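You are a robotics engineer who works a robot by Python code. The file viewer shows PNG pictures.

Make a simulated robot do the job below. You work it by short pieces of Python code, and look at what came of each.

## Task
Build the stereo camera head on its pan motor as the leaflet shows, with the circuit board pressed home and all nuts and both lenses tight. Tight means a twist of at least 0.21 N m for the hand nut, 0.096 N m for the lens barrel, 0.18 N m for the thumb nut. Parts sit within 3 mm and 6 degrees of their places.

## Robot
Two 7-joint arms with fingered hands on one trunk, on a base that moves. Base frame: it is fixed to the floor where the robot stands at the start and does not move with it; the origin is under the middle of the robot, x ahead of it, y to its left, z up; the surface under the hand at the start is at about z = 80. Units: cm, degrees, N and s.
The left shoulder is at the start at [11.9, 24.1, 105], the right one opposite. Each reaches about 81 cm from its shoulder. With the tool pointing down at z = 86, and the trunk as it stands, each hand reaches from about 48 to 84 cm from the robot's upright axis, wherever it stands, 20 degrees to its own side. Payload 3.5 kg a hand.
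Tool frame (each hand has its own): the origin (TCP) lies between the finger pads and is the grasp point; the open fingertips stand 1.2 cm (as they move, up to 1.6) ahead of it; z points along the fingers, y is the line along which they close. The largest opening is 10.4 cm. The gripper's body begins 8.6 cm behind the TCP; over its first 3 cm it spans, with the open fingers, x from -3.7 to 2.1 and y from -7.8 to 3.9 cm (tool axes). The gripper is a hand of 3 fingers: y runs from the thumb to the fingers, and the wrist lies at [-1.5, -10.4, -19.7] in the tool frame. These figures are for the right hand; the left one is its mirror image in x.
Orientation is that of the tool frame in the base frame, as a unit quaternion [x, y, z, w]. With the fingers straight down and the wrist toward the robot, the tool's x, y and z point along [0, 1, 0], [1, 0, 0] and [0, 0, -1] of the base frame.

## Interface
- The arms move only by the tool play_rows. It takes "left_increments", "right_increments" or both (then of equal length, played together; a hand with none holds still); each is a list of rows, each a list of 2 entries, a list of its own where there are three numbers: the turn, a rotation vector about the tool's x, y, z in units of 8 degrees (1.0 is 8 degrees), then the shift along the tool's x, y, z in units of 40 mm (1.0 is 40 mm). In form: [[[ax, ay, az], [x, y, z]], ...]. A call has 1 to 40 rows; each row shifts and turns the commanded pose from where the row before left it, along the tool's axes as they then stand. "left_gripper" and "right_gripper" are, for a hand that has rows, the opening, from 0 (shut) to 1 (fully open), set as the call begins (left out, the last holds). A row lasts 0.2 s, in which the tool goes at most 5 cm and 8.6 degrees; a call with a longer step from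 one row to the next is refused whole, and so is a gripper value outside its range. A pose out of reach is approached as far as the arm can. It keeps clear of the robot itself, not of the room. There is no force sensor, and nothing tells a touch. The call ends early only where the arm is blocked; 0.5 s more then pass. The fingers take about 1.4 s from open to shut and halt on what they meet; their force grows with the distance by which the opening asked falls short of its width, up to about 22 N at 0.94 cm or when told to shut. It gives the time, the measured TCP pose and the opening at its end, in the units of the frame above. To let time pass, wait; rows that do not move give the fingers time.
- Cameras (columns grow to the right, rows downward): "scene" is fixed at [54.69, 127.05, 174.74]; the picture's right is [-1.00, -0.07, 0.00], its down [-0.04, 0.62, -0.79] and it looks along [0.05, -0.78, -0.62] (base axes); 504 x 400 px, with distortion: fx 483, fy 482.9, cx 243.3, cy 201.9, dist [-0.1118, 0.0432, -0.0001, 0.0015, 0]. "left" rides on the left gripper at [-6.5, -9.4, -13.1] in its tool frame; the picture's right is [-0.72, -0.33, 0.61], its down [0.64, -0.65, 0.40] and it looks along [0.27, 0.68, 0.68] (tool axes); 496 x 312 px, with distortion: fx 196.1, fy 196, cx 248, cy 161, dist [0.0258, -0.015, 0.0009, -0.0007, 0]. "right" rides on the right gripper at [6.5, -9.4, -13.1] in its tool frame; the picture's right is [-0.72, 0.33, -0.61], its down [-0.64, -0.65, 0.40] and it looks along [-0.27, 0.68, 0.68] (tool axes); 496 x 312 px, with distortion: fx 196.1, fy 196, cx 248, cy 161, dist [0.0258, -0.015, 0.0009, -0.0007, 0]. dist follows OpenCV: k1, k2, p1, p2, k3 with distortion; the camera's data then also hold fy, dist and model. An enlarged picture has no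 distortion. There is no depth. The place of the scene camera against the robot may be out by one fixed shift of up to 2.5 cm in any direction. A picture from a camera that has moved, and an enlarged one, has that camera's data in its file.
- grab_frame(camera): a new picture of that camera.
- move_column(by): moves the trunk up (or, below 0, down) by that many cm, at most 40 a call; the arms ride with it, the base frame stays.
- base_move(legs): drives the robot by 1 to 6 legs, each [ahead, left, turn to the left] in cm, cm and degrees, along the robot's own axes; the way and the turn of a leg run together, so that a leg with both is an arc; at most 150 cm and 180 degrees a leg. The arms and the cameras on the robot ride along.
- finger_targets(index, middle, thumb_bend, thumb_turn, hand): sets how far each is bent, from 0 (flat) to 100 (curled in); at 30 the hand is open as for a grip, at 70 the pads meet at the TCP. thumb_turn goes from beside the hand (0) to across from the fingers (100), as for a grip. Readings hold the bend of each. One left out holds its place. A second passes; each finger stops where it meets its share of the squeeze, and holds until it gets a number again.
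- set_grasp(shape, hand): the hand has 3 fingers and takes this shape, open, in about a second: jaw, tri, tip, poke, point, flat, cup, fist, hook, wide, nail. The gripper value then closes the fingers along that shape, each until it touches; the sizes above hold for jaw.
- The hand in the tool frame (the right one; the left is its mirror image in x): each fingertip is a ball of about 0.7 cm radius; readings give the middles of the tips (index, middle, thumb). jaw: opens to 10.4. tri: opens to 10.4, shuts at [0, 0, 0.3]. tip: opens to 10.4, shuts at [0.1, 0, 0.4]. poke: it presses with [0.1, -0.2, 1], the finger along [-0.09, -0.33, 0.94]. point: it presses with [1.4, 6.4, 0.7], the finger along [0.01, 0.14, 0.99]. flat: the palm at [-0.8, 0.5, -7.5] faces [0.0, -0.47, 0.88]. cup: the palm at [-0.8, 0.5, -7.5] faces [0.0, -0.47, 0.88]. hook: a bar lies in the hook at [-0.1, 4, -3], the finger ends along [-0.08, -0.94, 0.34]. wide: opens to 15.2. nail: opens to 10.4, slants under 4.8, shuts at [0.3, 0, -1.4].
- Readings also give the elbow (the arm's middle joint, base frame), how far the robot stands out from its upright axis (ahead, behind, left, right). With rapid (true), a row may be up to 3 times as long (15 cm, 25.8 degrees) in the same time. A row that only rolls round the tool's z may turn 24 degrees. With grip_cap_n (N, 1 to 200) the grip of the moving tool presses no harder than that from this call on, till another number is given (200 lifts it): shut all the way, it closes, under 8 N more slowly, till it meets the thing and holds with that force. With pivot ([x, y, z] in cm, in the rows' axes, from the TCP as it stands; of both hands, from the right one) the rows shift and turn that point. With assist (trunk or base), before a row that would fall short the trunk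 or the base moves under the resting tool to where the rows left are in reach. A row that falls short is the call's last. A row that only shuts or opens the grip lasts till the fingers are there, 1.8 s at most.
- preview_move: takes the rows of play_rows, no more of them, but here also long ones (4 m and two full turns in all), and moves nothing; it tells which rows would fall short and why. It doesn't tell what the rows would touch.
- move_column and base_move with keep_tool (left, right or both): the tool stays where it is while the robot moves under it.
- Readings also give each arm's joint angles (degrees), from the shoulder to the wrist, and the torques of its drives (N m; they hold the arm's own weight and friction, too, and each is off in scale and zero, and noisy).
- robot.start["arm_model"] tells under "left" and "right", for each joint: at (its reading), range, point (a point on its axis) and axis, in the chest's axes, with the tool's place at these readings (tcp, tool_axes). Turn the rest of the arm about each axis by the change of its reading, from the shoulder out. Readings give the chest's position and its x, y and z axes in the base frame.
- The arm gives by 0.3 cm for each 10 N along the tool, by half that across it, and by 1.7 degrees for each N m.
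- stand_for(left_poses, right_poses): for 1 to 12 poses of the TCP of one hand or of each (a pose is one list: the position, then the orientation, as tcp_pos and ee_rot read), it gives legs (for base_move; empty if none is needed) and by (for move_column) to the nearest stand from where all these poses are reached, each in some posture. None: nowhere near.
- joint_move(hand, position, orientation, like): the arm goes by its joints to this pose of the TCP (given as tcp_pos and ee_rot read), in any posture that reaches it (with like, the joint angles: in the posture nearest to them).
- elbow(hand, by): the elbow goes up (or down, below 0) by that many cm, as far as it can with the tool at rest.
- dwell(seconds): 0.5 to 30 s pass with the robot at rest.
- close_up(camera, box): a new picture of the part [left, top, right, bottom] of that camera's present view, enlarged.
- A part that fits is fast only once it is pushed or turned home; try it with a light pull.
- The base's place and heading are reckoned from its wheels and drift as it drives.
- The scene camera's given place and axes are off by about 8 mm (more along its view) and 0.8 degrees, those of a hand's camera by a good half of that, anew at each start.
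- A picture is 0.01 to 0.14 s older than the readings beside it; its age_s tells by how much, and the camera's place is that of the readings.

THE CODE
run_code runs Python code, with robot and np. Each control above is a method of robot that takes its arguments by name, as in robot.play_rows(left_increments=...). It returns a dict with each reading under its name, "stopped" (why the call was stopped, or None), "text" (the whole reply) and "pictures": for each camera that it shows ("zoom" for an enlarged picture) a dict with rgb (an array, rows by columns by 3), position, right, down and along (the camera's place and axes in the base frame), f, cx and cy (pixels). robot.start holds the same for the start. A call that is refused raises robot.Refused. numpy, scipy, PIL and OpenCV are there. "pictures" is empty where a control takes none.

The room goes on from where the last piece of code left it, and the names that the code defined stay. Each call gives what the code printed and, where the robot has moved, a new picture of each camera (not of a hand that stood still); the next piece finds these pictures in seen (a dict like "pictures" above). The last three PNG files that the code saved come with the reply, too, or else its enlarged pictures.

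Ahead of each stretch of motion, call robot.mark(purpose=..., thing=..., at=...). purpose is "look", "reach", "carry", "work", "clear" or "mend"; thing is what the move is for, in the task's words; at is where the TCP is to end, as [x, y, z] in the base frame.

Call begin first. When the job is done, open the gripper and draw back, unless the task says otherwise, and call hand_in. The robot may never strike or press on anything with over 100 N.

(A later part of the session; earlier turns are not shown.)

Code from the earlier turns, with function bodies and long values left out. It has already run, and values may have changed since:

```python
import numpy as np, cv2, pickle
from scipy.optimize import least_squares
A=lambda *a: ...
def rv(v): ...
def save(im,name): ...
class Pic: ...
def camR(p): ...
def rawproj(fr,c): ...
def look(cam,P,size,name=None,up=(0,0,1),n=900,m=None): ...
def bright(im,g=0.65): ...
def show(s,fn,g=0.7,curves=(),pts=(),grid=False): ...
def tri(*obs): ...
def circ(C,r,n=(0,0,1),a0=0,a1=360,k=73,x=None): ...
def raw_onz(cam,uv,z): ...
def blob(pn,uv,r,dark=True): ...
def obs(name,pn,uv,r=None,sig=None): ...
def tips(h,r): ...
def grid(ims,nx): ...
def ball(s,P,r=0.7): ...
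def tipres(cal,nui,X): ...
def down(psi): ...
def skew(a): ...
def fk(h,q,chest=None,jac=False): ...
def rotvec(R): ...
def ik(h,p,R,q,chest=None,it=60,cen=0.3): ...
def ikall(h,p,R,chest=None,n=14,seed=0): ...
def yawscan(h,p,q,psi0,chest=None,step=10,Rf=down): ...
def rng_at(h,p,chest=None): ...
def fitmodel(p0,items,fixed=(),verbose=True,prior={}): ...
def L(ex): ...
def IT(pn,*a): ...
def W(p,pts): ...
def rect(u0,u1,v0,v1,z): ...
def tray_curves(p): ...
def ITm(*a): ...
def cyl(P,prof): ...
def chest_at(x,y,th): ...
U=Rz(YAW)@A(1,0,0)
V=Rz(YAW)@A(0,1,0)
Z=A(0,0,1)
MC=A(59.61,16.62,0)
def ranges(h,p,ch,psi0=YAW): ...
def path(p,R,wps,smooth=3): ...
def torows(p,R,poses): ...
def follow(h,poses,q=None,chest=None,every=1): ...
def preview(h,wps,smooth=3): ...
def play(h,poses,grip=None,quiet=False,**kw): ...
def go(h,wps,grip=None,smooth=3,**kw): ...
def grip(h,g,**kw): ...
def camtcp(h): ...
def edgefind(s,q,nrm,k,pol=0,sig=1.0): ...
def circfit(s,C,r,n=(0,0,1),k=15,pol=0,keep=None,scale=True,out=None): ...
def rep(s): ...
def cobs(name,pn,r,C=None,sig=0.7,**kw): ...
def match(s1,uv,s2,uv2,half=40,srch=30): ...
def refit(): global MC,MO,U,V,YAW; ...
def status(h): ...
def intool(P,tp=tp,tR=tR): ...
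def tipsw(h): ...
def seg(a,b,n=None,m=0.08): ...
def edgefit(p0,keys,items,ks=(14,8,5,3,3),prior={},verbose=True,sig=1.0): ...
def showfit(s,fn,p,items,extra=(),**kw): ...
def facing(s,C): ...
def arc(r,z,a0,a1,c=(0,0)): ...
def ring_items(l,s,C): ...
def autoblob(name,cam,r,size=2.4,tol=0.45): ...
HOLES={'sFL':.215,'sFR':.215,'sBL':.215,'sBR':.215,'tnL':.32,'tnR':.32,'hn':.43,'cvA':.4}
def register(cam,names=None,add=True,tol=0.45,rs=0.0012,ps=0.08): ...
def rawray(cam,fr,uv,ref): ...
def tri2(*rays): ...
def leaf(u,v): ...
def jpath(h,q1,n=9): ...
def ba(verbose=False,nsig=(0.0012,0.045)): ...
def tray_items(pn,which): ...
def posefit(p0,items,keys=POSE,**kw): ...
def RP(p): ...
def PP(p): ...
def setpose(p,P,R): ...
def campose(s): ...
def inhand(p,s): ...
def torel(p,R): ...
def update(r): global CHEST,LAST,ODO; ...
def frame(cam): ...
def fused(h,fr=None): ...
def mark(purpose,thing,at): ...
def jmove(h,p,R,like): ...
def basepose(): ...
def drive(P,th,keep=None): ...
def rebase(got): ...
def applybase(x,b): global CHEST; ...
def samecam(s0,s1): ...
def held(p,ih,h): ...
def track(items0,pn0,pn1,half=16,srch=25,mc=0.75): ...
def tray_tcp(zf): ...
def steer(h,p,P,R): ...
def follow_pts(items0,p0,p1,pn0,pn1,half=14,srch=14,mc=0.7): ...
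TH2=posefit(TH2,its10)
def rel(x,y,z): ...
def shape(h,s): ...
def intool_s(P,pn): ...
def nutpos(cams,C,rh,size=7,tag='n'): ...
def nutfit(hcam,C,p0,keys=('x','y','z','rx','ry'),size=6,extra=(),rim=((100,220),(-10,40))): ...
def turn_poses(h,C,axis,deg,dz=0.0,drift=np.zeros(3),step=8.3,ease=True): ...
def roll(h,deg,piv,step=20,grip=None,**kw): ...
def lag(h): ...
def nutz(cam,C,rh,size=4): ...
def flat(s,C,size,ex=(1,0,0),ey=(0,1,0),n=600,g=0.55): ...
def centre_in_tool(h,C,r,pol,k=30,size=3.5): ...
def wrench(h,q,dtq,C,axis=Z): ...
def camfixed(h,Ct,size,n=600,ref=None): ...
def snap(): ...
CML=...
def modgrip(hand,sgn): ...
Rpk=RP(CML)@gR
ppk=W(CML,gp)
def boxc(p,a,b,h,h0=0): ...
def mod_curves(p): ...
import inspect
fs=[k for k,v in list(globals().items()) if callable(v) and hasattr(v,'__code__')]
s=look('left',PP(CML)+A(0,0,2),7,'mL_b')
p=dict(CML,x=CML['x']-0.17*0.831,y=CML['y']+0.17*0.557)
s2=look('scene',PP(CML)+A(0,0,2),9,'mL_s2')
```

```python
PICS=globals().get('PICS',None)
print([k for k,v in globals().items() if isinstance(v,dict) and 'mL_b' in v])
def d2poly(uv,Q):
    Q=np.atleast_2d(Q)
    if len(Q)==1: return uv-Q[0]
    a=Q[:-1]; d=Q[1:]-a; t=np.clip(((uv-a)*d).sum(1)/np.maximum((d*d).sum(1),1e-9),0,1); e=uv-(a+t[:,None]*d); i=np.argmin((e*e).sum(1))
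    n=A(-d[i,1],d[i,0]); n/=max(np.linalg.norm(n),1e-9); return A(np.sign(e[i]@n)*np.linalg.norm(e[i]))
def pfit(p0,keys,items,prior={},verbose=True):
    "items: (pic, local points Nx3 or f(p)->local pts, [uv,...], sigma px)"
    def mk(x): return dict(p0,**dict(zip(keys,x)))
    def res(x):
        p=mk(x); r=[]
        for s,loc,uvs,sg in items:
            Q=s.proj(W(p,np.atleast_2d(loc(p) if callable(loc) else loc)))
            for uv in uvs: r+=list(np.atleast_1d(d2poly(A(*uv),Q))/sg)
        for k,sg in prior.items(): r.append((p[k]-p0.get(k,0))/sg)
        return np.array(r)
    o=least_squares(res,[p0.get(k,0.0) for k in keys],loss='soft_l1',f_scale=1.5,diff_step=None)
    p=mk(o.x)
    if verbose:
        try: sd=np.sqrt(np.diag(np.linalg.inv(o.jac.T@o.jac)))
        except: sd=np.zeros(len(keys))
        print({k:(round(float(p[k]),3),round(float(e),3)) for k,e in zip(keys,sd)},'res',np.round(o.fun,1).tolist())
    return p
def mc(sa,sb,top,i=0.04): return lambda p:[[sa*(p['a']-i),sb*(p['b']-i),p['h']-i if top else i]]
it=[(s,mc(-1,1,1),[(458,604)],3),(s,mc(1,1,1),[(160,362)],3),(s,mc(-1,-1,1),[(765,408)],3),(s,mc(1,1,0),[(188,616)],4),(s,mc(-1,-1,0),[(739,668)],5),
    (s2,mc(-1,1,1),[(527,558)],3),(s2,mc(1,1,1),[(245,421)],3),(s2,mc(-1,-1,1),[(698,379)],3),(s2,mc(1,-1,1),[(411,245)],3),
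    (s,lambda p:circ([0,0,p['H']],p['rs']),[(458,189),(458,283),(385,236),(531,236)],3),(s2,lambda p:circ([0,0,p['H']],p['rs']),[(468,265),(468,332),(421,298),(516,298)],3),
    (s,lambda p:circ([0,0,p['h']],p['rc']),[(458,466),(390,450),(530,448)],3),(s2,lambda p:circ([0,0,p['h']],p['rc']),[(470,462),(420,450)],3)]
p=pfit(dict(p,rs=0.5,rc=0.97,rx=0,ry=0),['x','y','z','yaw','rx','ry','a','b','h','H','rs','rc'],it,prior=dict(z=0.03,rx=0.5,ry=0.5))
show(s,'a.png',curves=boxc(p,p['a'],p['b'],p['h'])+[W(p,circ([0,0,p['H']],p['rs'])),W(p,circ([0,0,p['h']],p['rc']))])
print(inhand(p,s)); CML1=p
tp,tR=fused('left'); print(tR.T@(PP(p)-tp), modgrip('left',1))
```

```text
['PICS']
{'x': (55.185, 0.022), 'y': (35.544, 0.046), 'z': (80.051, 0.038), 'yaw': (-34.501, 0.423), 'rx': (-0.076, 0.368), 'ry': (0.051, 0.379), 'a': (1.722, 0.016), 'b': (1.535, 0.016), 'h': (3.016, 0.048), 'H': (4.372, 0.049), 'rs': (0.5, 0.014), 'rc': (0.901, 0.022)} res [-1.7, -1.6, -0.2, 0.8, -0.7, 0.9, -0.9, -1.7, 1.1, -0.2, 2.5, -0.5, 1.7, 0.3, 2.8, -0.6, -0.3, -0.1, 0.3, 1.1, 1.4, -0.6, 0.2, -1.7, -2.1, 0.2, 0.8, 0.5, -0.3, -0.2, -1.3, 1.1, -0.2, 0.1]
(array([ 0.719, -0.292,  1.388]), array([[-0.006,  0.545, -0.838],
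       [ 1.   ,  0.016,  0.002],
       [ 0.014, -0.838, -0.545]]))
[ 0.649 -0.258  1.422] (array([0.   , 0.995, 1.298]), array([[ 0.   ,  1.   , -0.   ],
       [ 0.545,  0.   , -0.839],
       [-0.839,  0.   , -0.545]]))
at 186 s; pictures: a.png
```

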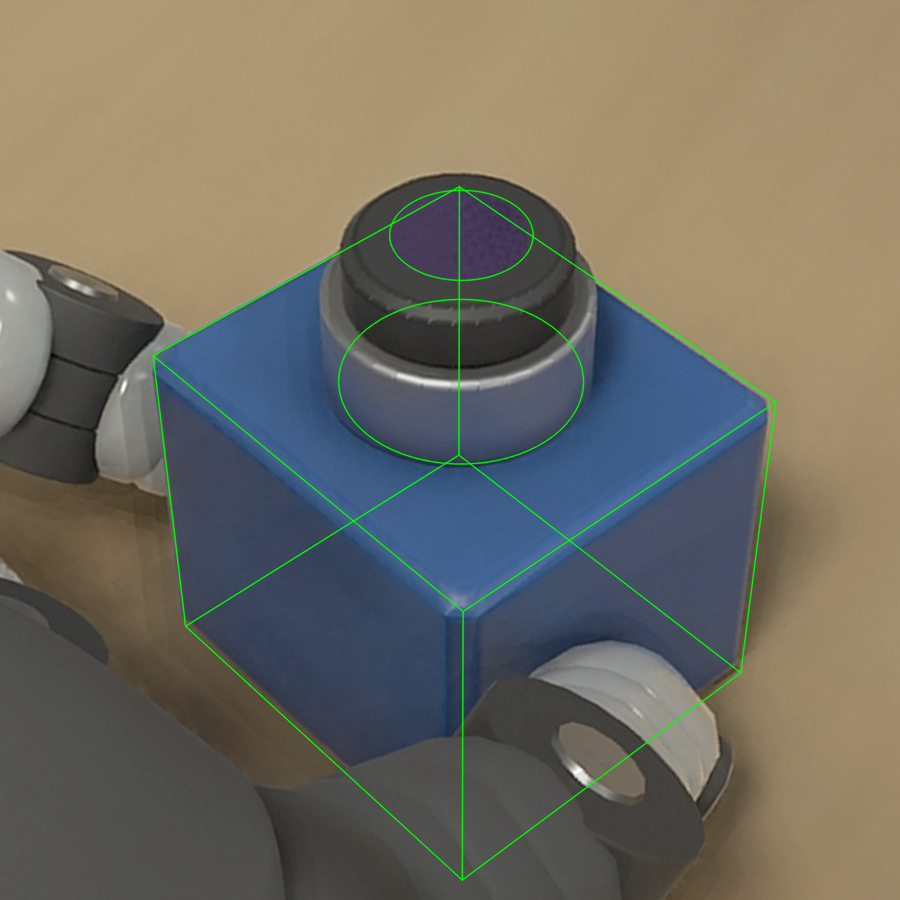

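```python
print(TH2)
try: print(register('right',[k for k in HOLES if k not in('hn',)]))
except Exception as e: print(e)
C=A(MC[0],MC[1],89.5)
T3=dict(TH2,x=MC[0],y=MC[1],yaw=-12.45,z=88.19,rx=0,ry=0)
ts=look('scene',C,20,'t_s14'); show(ts,'a.png',curves=tray_curves(T3),grid=True)
tr=look('right',C,20,'t_r14'); show(tr,'b.png',curves=tray_curves(T3),grid=True)
tl=look('left',C,24,'t_l14'); show(tl,'c.png',curves=tray_curves(T3),grid=True)
```

```text
{'x': np.float64(59.43770217511966), 'y': np.float64(16.725973846346825), 'z': np.float64(88.21854769261252), 'yaw': np.float64(-12.861872670134877), 'U1': 3.952588225969347, 'U0': 5.1826653669388945, 'V': 9.965439883735113, 't': 0.5812829846491785, 'pu': 2.386831831472769, 'pv': 8.62039174950537, 'ph': 3.226970985580346, 'sh': 4.914576098025017, 'bh': 0.7315992946363626, 'hs': 0.629450645064882, 'wt': 0.34631310046080166, 'WH': 3.2017150611606287, 'kh': 1.1230047754837773, 'cu': 1.7349225236578714, 'c0': 4.770521775637125, 'c1': 8.432074241650099, 'mu': 2.7261703611789914, 'mv': 2.256296275402656, 's0': 2.4100996688984684, 's1': 3.329262657150448, 'sv': 4.5778598011511455, 'slh': 0.8493773283517196, 'n0': 1.606726441205696, 'n1': 5.526858813279656, 'n2': 7.673902509630776, 'kt': 0.27463030468910327, 'g0': 2.76132641291579, 'g1': 3.0772980767083222, 'gv': 4.229315377344541, 'nh': 0.44437522321877904, 'hv': 0.8400151095823312, 'br': 1.5, 'zb': 0.0, 'sill': 0.5753668339444328, 'rx': np.float64(-0.11002814078290435), 'ry': np.float64(0.32644114157451093)}
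register r66 shift [ 0.007  0.004 -0.021] rot [-0.002  0.001  0.001] {'sFR': [0.0, 0.0], 'tnR': [-0.0, 0.0]}
r66
at 186 s; pictures: a.png, b.png, c.png
```

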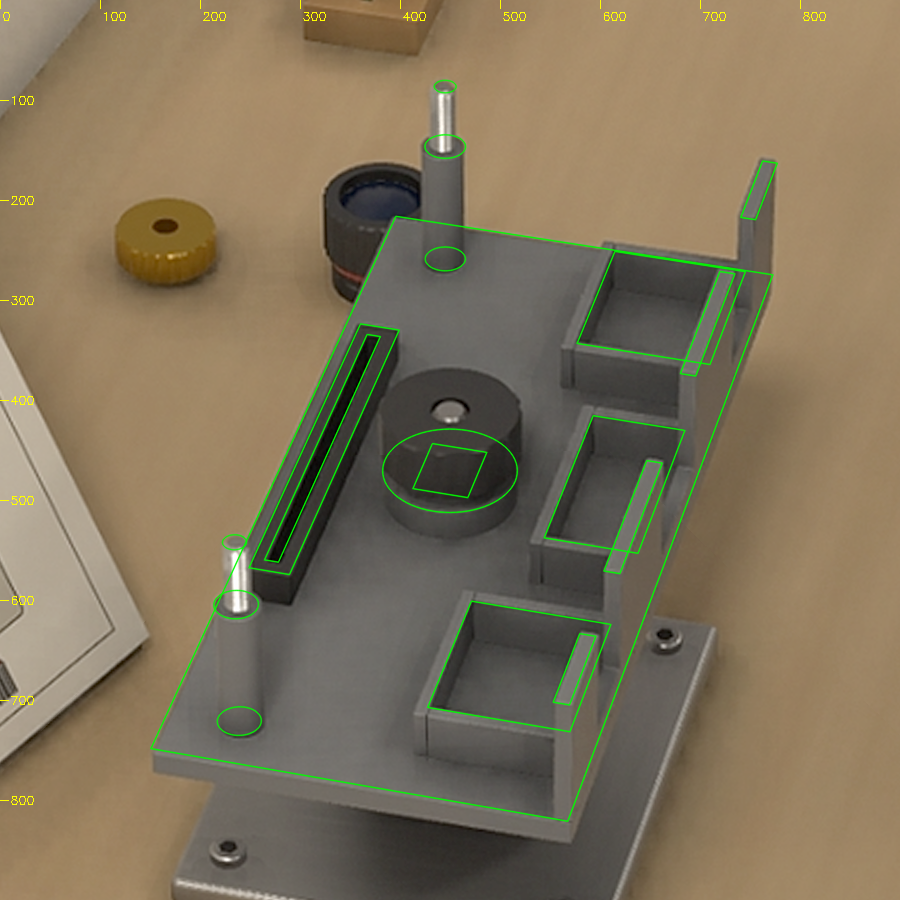

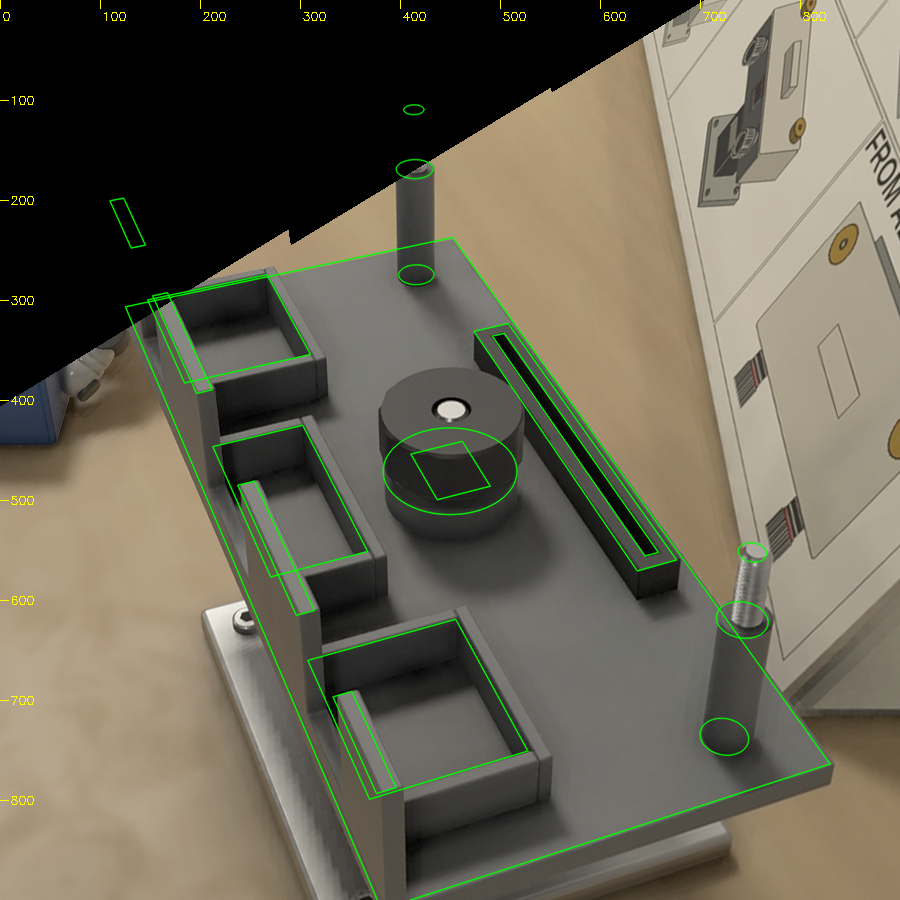

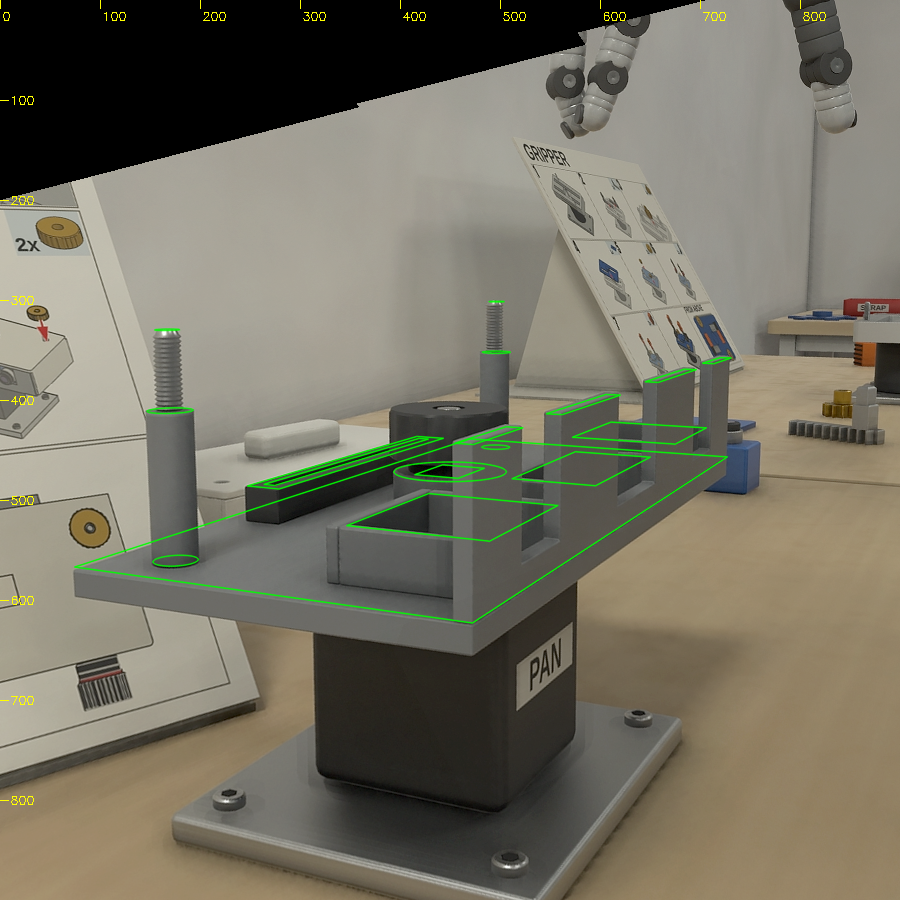

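```python
it=[(ts,[[T3['pu'],-T3['pv'],T3['sh']]],[(444,88)],2),(ts,[[T3['pu'],T3['pv'],T3['sh']]],[(235,544)],2),(ts,[[-T3['U0'],T3['V'],0]],[(570,823)],2),(ts,[[T3['U1'],T3['V'],0]],[(153,751)],2),
(tr,[[T3['pu'],-T3['pv'],T3['sh']]],[(755,553)],2),(tr,[[T3['U1'],-T3['V'],0]],[(832,765)],2),(tr,[[T3['U1'],T3['V'],0]],[(453,239)],2),
(tl,[[T3['pu'],T3['pv'],T3['sh']]],[(167,330)],2),(tl,[[T3['pu'],-T3['pv'],T3['sh']]],[(495,302)],2),(tl,[[-T3['U0'],T3['V'],0]],[(473,623)],2),(tl,[[T3['U1'],T3['V'],0]],[(75,569)],2)]
T3=pfit(T3,['x','y','z','yaw'],it)
RT=RP(T3); UT,VT=RT[:,0],RT[:,1]
def tw(u,v,z): return W(T3,[[u,v,z]])[0]
def tl_(P): return (np.atleast_2d(P)-PP(T3))@RT
Rmod=np.c_[-VT,Z,-UT]
MOD=dict(CML1,a=1.73,b=1.535,h=2.96,H=4.34)
ihL=inhand(MOD,s); ihLf=(tR.T@(PP(MOD)-tp),tR.T@RP(MOD))
def toolfor(ih,P,R): 
    Rt=R@ih[1].T; return A(P)-Rt@ih[0],Rt
ihm=(0.5*(ihL[0]+ihLf[0]),ihLf[1])
ph,Rh=toolfor(ihm,tw(-1.805+0.3,6.6,1.535+3.7),Rmod)
print(ph,Rh)
wps=[(ppk+Z*2,Rpk,1.0,5),(ppk+Z*9,Rpk,3,8),(ph+Z*3+V*2.5-U*1,Rh,3,8),(ph,Rh,1.5,5)]
preview('left',wps)
```

```text
{'x': (59.481, 0.016), 'y': (16.728, 0.021), 'z': (88.145, 0.017), 'yaw': (-12.242, 0.094)} res [0.6, 0.4, 0.0, 0.3, 0.7, 0.7, 0.7, 0.5, 0.4, -0.2, 0.3, 0.4, 0.8, 0.2, -0.3, -0.7, 0.0, -0.2, -0.4, -0.8, -0.1, 0.1]
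[58.045 23.528 94.188] [[ 0.821 -0.214  0.53 ]
 [-0.171 -0.977 -0.13 ]
 [ 0.545  0.016 -0.838]]
  own IK: worst err 0.00, least margin 8, end q [103.  45. -71. 135.  71. -64.  -7.]
24 rows: every row is in reach
left fingertips at the last pose, as now bent (base frame): [[57.8, 21.8, 94.0], [56.1, 24.8, 99.1], [58.7, 26.2, 94.0]]
at 186 s; pictures: scene
```

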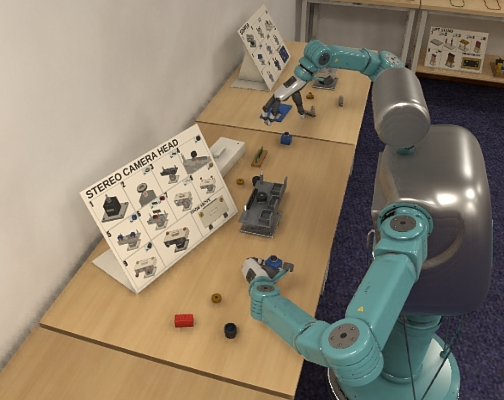

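```python
ref_mod=camfixed('left',A(0,0,0.3),7) if False else None
mark('carry','camera module',ph)
go('left',[(ppk+Z*1.5,Rpk,0.8,5),(ppk+Z*6,Rpk,2.2,8)])
pm=held(MOD,ihLf,'left')
s3=look('left',PP(pm)+A(0,0,2),7,'mL_c'); tp3,tR3=campose(s3); pm=setpose(MOD,tp3+tR3@ihL[0],tR3@ihL[1])
show(s3,'a.png',curves=boxc(pm,pm['a'],pm['b'],pm['h'])+[W(pm,circ([0,0,pm['H']],0.5))])
```

```text
left t=187.6 stop=None cmd=[55.9   36.068 87.317] real-cmd=[-0.038  0.096 -0.016] rot=[-0.012 -0.113  0.324] gap=3.03 bend=[59.0, 100.0, 57.0, 100.0]
   tips=[[0.0, 2.1, 0.35], [0.92, -0.24, -5.9], [-0.01, -2.42, 0.33]] q=[ 101.7   84.5 -102.1  126.4  138.7  -27.8    0.3] tq=[ 6.93 -0.14  5.27  1.4   0.39  0.35 -0.15]
at 188 s; pictures: scene, left, a.png
```

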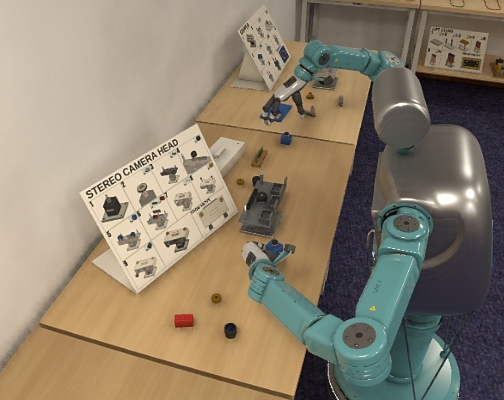

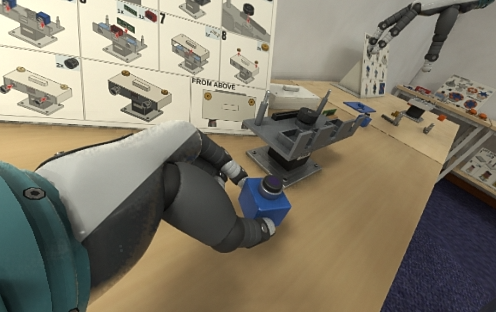

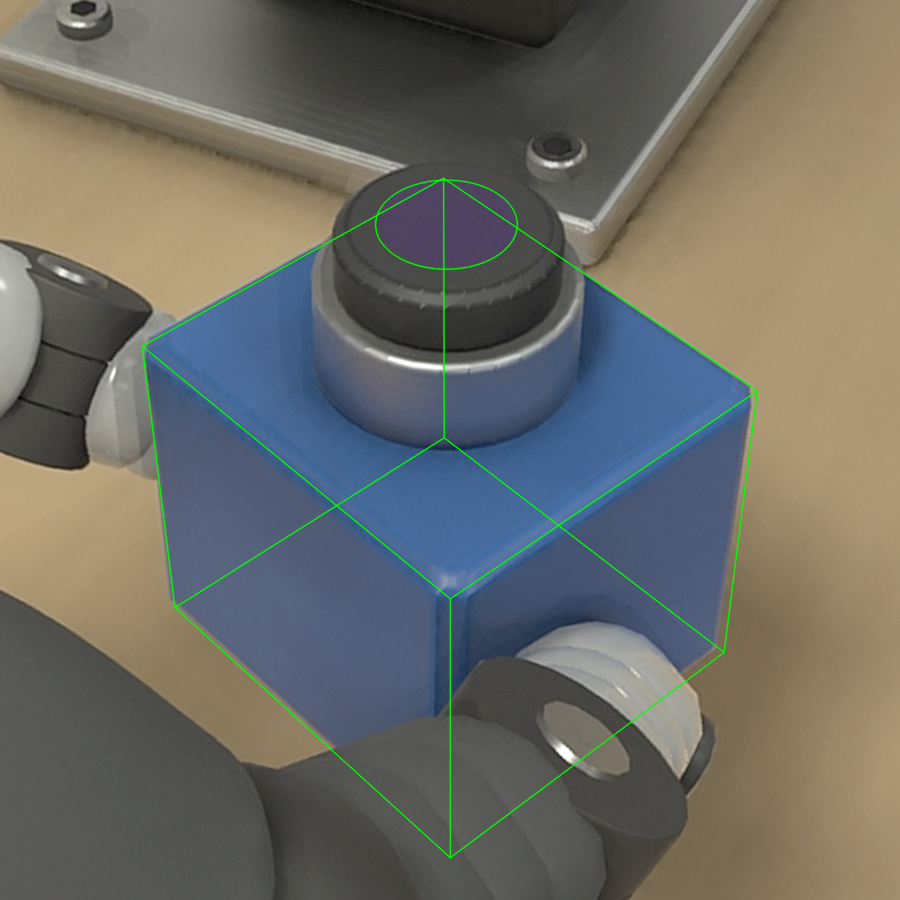

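```python
Rmid=Rpk@rv(0.45*rotvec(Rpk.T@Rh))
wps=[(ppk+Z*14-V*1.5,Rmid,3.2,8),(ph+Z*3+V*2.0-U*0.5,Rh,2.6,8),(ph,Rh,1.5,5)]
go('left',wps)
def modview(h,ih,tag,size=9,others=('scene','right')):
    pm=held(MOD,ih,h); C=PP(pm)+RP(pm)[:,2]*2-Z*1.0
    s=look(h,C,size,tag+'_h'); tp,tR=campose(s); pm=setpose(MOD,tp+tR@ih[0],tR@ih[1])
    cv=boxc(pm,pm['a'],pm['b'],pm['h'])+[W(pm,circ([0,0,pm['H']],0.5))]+tray_curves(T3)
    show(s,'a.png',curves=cv,grid=True); out=[s]
    for c,fn in zip(others,('b.png','c.png')):
        s2=look(c,C,size*1.2,tag+'_'+c[0]); show(s2,fn,curves=cv,grid=True); out.append(s2)
    print('module in tray',tl_(PP(pm)),'rot',np.degrees(rotvec(RT.T@RP(pm)@Rmod.T@RT)))
    return pm,out
try: print(register('left',[k for k in HOLES if k not in('hn',)]))
except Exception as e: print(e)
pm,ss=modview('left',ihL,'mL_d',10)
```

```text
left t=192.1 stop=None cmd=[58.045 23.528 94.188] real-cmd=[-0.002 -0.126  0.042] rot=[-0.051 -0.165 -0.07 ] gap=2.95 bend=[59.0, 100.0, 58.0, 100.0]
   tips=[[0.0, 2.1, 0.35], [0.93, -0.17, -5.88], [-0.08, -2.34, 0.3]] q=[122.8  46.4 -93.3 134.1  72.3 -49.1  -1.8] tq=[10.42 -0.69  5.18 -0.89 -0.62  0.65 -0.13]
register l72 shift [-0.115  0.025  0.028] rot [-0.015  0.031 -0.032] {'sFL': [-0.01, 0.01], 'sFR': [0.01, -0.01]}
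l72
module in tray [[-1.584  6.481  5.339]] rot [-0.035 -0.17  -0.088]
at 192 s; pictures: scene, left, a.png, b.png, c.png
```

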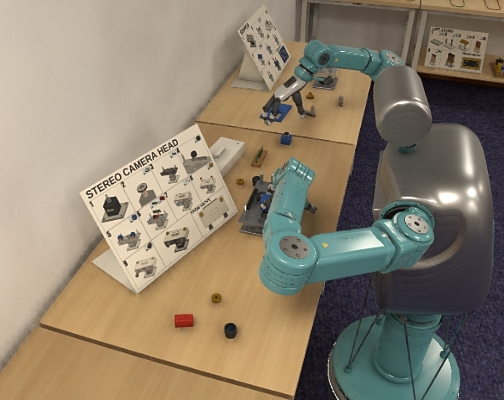

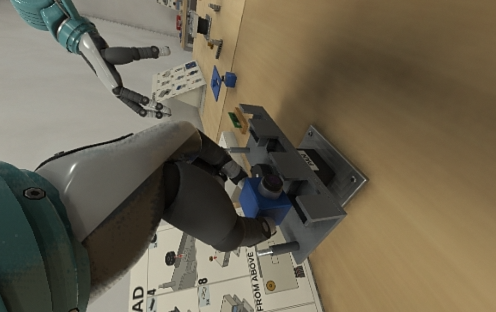

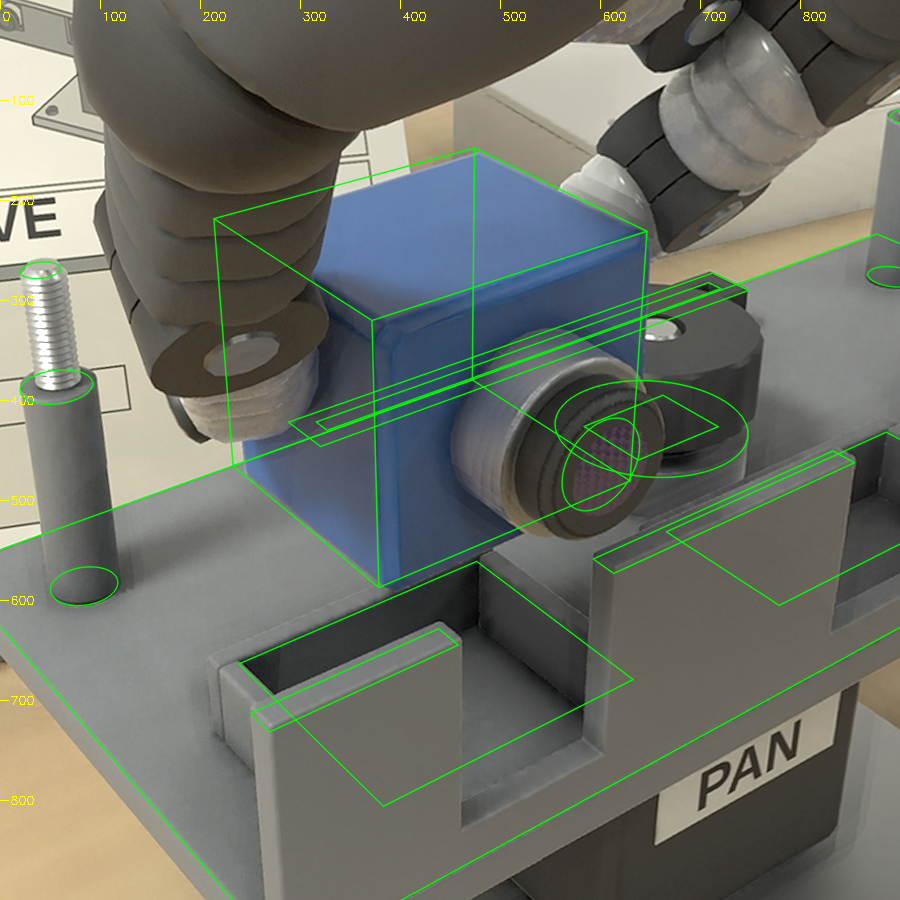

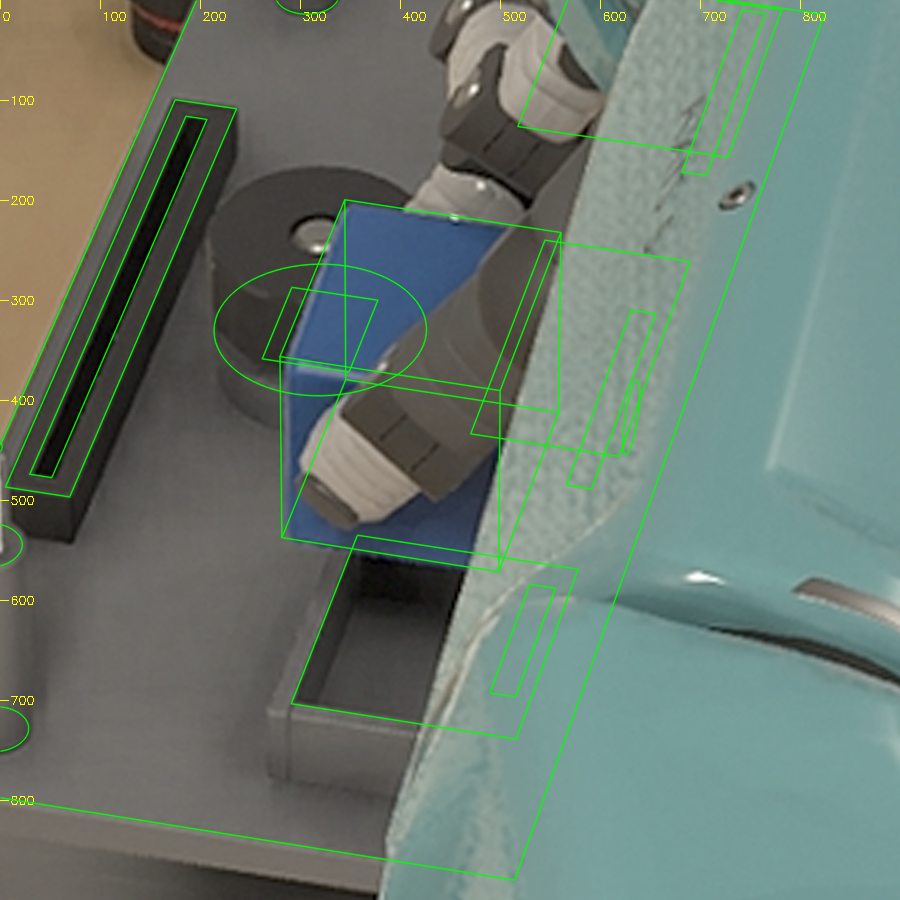

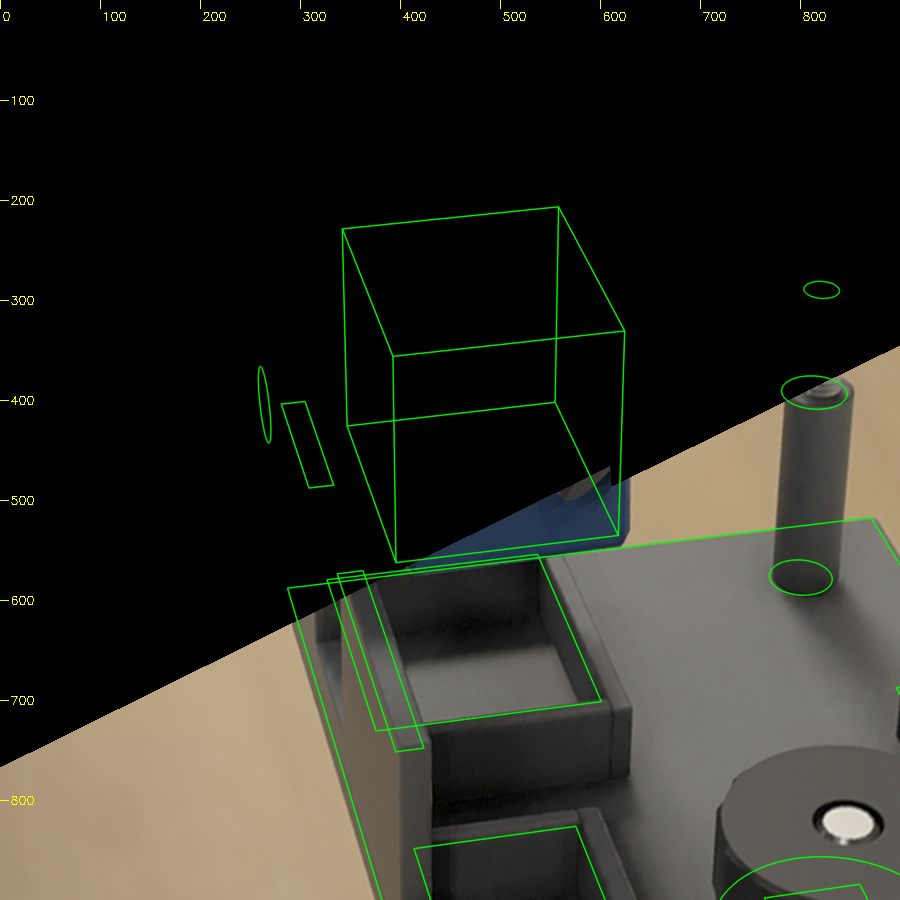

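```python
try: print(register('right',[k for k in HOLES if k not in('hn',)]))
except Exception as e: print(e)
C=PP(pm)+RP(pm)[:,2]*2-Z*1.0
s=look('left',C,8.5,'mL_e_h'); show(s,'a.png',grid=True,g=0.6)
s2=look('scene',C,8,'mL_e_s'); show(s2,'b.png',grid=True,g=0.6)
s3=look('right',C-Z*1,10,'mL_e_r'); show(s3,'c.png',grid=True,g=0.6,curves=tray_curves(T3))
```

```text
register r73 shift [-0.024  0.045 -0.015] rot [0.02  0.016 0.012] {'sFR': [0.0, -0.0], 'tnR': [-0.0, 0.0]}
r73
at 192 s; pictures: a.png, b.png, c.png
```

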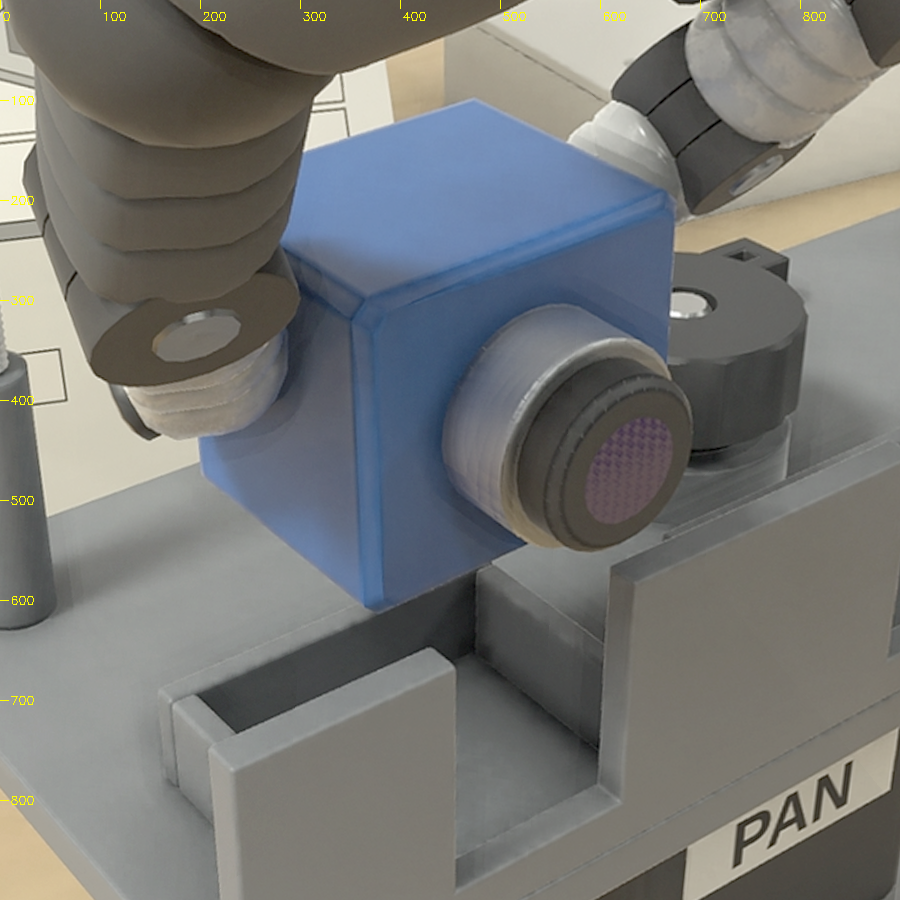

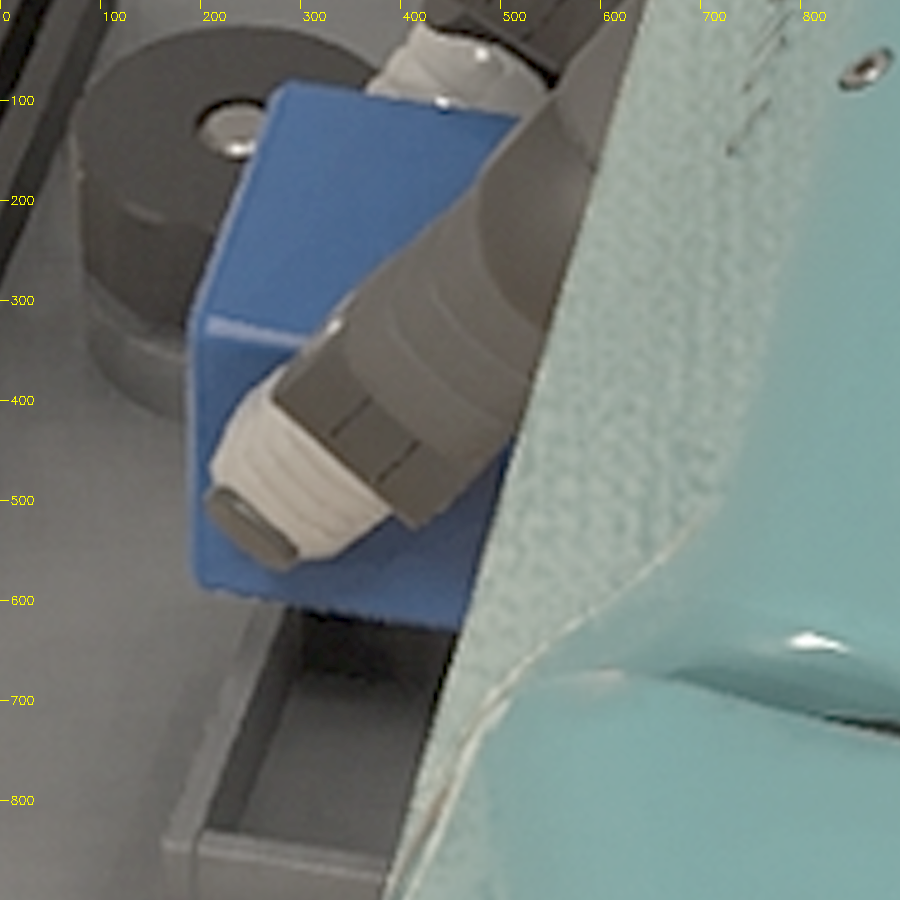

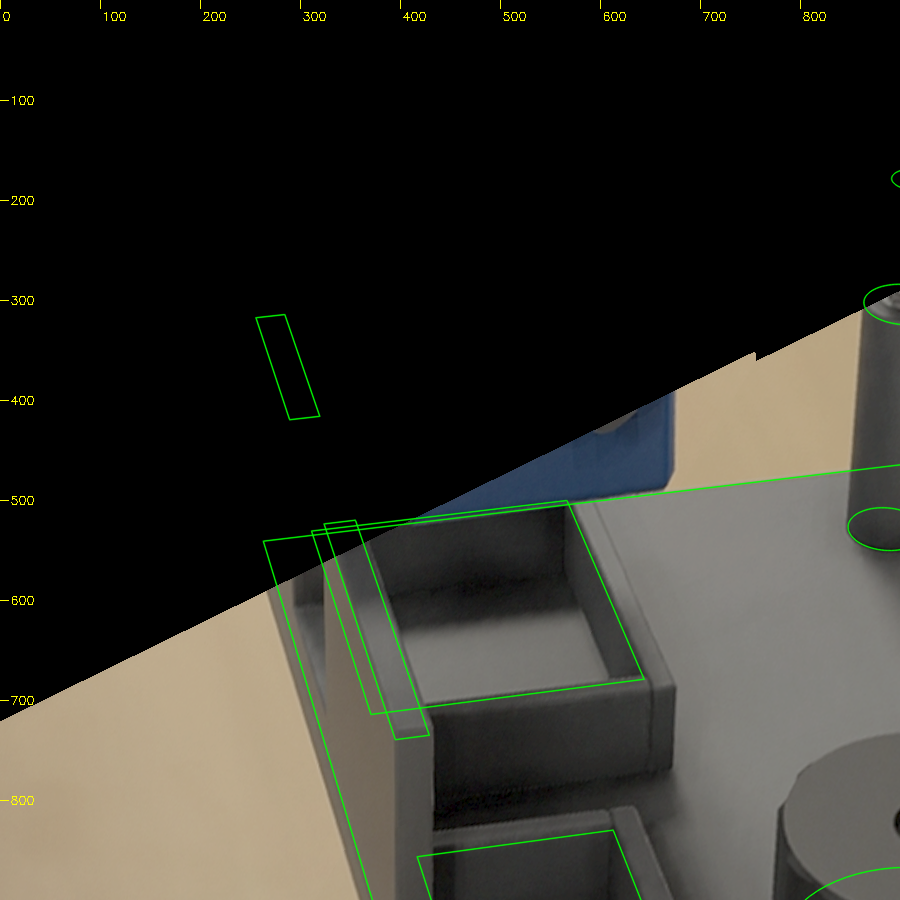

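```python
def TP(*a): return [list(a)]
U0,U1i,WH,kh,cu,c0,c1,n1,n2=-T3['U0'],-T3['U0']+T3['wt'],T3['WH'],T3['kh'],-T3['cu'],T3['c0'],T3['c1'],T3['n1'],T3['n2']
itT=[(s,TP(U0,9.965,WH),[(232,770)],3),(s,TP(U1i,9.965,WH),[(211,745)],3),(s,TP(U0,n2,WH),[(454,667)],3),(s,TP(U1i,n2,WH),[(431,647)],3),(s,TP(U0,n1,WH),[(634,585)],3),(s,TP(U1i,n1,WH),[(611,564)],3),(s,TP(U0,n1,.444),[(621,802)],3),
 (s,TP(cu,c1,kh),[(195,697)],3),(s,TP(cu,c0,kh),[(478,570)],3),(s,TP(cu,c0,0),[(476,650)],3)]
Th=pfit(T3,['x','y','z','yaw'],itT,prior=dict(x=.1,y=.1,z=.1,yaw=.15))
print('tray seen by hand cam - T3',tl_(PP(Th)))
def me(a0,b0,t0,a1,b1,t1,i=0.02):
    return lambda p:[[a0*(p['a']-i),b0*(p['b']-i),p['h']-i if t0 else i],[a1*(p['a']-i),b1*(p['b']-i),p['h']-i if t1 else i]]
class Shift:
    "a picture whose camera is moved so that the tray lies where T3 says"
    def __init__(s_,s,Ts,T=None): s_.s=s; T=T or T3; s_.R=RP(Ts)@RP(T).T; s_.t=PP(Ts)-s_.R@PP(T)
    def proj(s_,P): return s_.s.proj(np.atleast_2d(P)@s_.R.T+s_.t)
sh=Shift(s,Th)
itM=[(sh,mc(-1,1,1,.06),[(366,313)],4),(sh,mc(-1,-1,1,.05),[(372,605)],4),(sh,mc(-1,-1,0,.05),[(204,472)],4),(sh,mc(1,1,0,.04),[(474,103)],4),(sh,mc(1,1,1,.05),[(668,201)],4),
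(sh,me(1,1,0,1,1,1),[(500,112),(640,180)],2),(sh,me(-1,1,0,1,1,0),[(320,147),(450,106)],2),(sh,me(-1,-1,0,-1,-1,1),[(230,494),(340,585)],2),(sh,me(-1,-1,1,1,-1,1),[(420,593),(510,552)],2),(sh,me(1,1,1,1,-1,1),[(672,250),(668,350)],2),
(sh,lambda p:circ([0,0,p['H']],0.5),[(655,417),(605,524),(586,485),(672,445)],2),
(s2,mc(-1,1,0,.06),[(200,322)],5),(s2,me(1,1,0,1,1,1),[(330,87),(500,113)],3),(s2,me(-1,-1,0,-1,-1,1),[(250,597),(450,628)],3),(s2,me(-1,-1,0,-1,1,0),[(190,400),(190,550)],3),(s2,me(-1,1,0,1,1,0),[(232,200),(265,115)],3),
(s3,me(1,-1,0,1,-1,1),[(450,514),(640,492)],5),(s3,me(1,-1,0,1,1,0),[(674,420)],5)]
def pfit6(p0,items,keys=(),sp=None,sr=None,prior={}):
    "pose fit by small shift and rotation vector in the base frame"
    P0,R0=PP(p0),RP(p0); keys=list(keys)
    def mk(x): return setpose(dict(p0,**dict(zip(keys,x[6:]))),P0+x[:3],rv(np.radians(x[3:6]))@R0)
    def res(x):
        p=mk(x); r=[]
        for s,loc,uvs,sg in items:
            Q=s.proj(W(p,np.atleast_2d(loc(p) if callable(loc) else loc)))
            for uv in uvs: r+=list(np.atleast_1d(d2poly(A(*uv),Q))/sg)
        if sp: r+=list(x[:3]/sp)
        if sr: r+=list(x[3:6]/sr)
        for k,sg in prior.items(): r.append((p[k]-p0[k])/sg)
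        return np.array(r)
    o=least_squares(res,np.r_[np.zeros(6)+1e-3,[p0[k] for k in keys]],loss='soft_l1',f_scale=1.5,diff_step=None,x_scale=1.0)
    sd=np.sqrt(np.diag(np.linalg.pinv(o.jac.T@o.jac)))
    print('dx',o.x,'sd',sd,'res',np.round(o.fun,1).tolist()); return mk(o.x)
import warnings; warnings.filterwarnings('ignore')
print(np.abs(RP(pm)-RP(setpose(pm,PP(pm),RP(pm)))).max(),pm['rx'])
pm2=pfit6(pm,itM,keys=['a','b','h','H'],prior=dict(a=.02,b=.02,h=.03,H=.03))
def intray(p,R0): print('in tray',tl_(PP(p))[0],'rot (about u,v,z)',RT.T@np.degrees(rotvec(RP(p)@R0.T)))
intray(pm2,Rmod)
```

```text
{'x': (59.487, 0.042), 'y': (16.678, 0.046), 'z': (88.202, 0.046), 'yaw': (-12.262, 0.133)} res [-0.2, 0.4, -0.0, -0.7, 0.1, 0.1, 0.1, -0.3, -0.4, 0.7, -0.0, -0.7, -0.3, -1.1, -0.5, 2.0, 1.2, -0.2, 0.7, 0.1, 0.1, -0.5, 0.6, -0.1]
tray seen by hand cam - T3 [[ 0.017 -0.047  0.058]]
2.498001805406602e-16 89.8260862895588
dx [-0.012 -0.07  -0.154 -1.251 -0.424  0.719  1.734  1.545  2.975  4.332] sd [0.015 0.022 0.017 0.421 0.347 0.362 0.01  0.009 0.018 0.022] res [0.0, 0.3, -1.0, -0.5, -0.5, 0.8, 0.2, 0.4, -0.8, 0.2, 0.3, 0.2, 0.7, 0.1, 0.0, 0.4, 0.5, 0.8, 0.5, -0.5, 0.2, 0.6, -0.2, -0.6, 1.2, -0.9, -2.0, -2.0, -0.7, -0.9, 0.5, 0.4, -1.3, -1.0, 1.2, 0.4, 0.9, 0.2, 0.5, 0.5, -0.3]
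in tray [-1.581  6.411  5.185] rot (about u,v,z) [-1.165 -0.851  0.633]
at 192 s; pictures: none, as the robot has not moved
```

```python
MOD=dict(pm2)
def ihf(p,h):
    tp,tR=fused(h); return tR.T@(PP(p)-tp),tR.T@RP(p)
ihF=ihf(pm2,'left')
# in the hand camera's own frame
Rs_,ts_=sh.R,sh.t; pcam=setpose(pm2,Rs_@PP(pm2)+ts_,Rs_@RP(pm2)); ihL=inhand(pcam,s)
pa,Ra=steer('left',pm2,tw(-1.60,6.6,4.3),Rmod); pb,Rb=steer('left',pm2,tw(-1.68,6.6,2.9),Rmod)
go('left',[(pa,Ra,0.5,3),(pb,Rb,0.5,3)])
pm=held(MOD,ihF,'left'); intray(pm,Rmod)
try: print(register('left',[k for k in HOLES if k not in('hn',)]))
except Exception as e: print(e)
pm,ss=modview('left',ihL,'mL_f',8.5)
```

```text
left t=193.9 stop=None cmd=[58.    23.727 91.921] real-cmd=[ 0.058 -0.02   0.106] rot=[-0.027 -0.135  0.021] gap=2.95 bend=[59.0, 100.0, 58.0, 100.0]
   tips=[[0.0, 2.1, 0.35], [0.93, -0.17, -5.88], [-0.08, -2.34, 0.3]] q=[120.2  46.4 -94.9 134.3  69.8 -48.7  -2.4] tq=[ 9.96 -0.65  4.93 -0.62 -0.74  0.65 -0.05]
in tray [-1.644  6.72   2.966] rot (about u,v,z) [0.02  0.033 0.094]
register l74 shift [-0.117  0.011  0.033] rot [-0.023  0.029 -0.029] {'sFL': [-0.01, 0.01], 'sFR': [0.01, -0.01]}
l74
module in tray [[-1.622  6.657  3.028]] rot [0.013 0.029 0.076]
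at 194 s; pictures: scene, left, a.png, b.png, c.png
```

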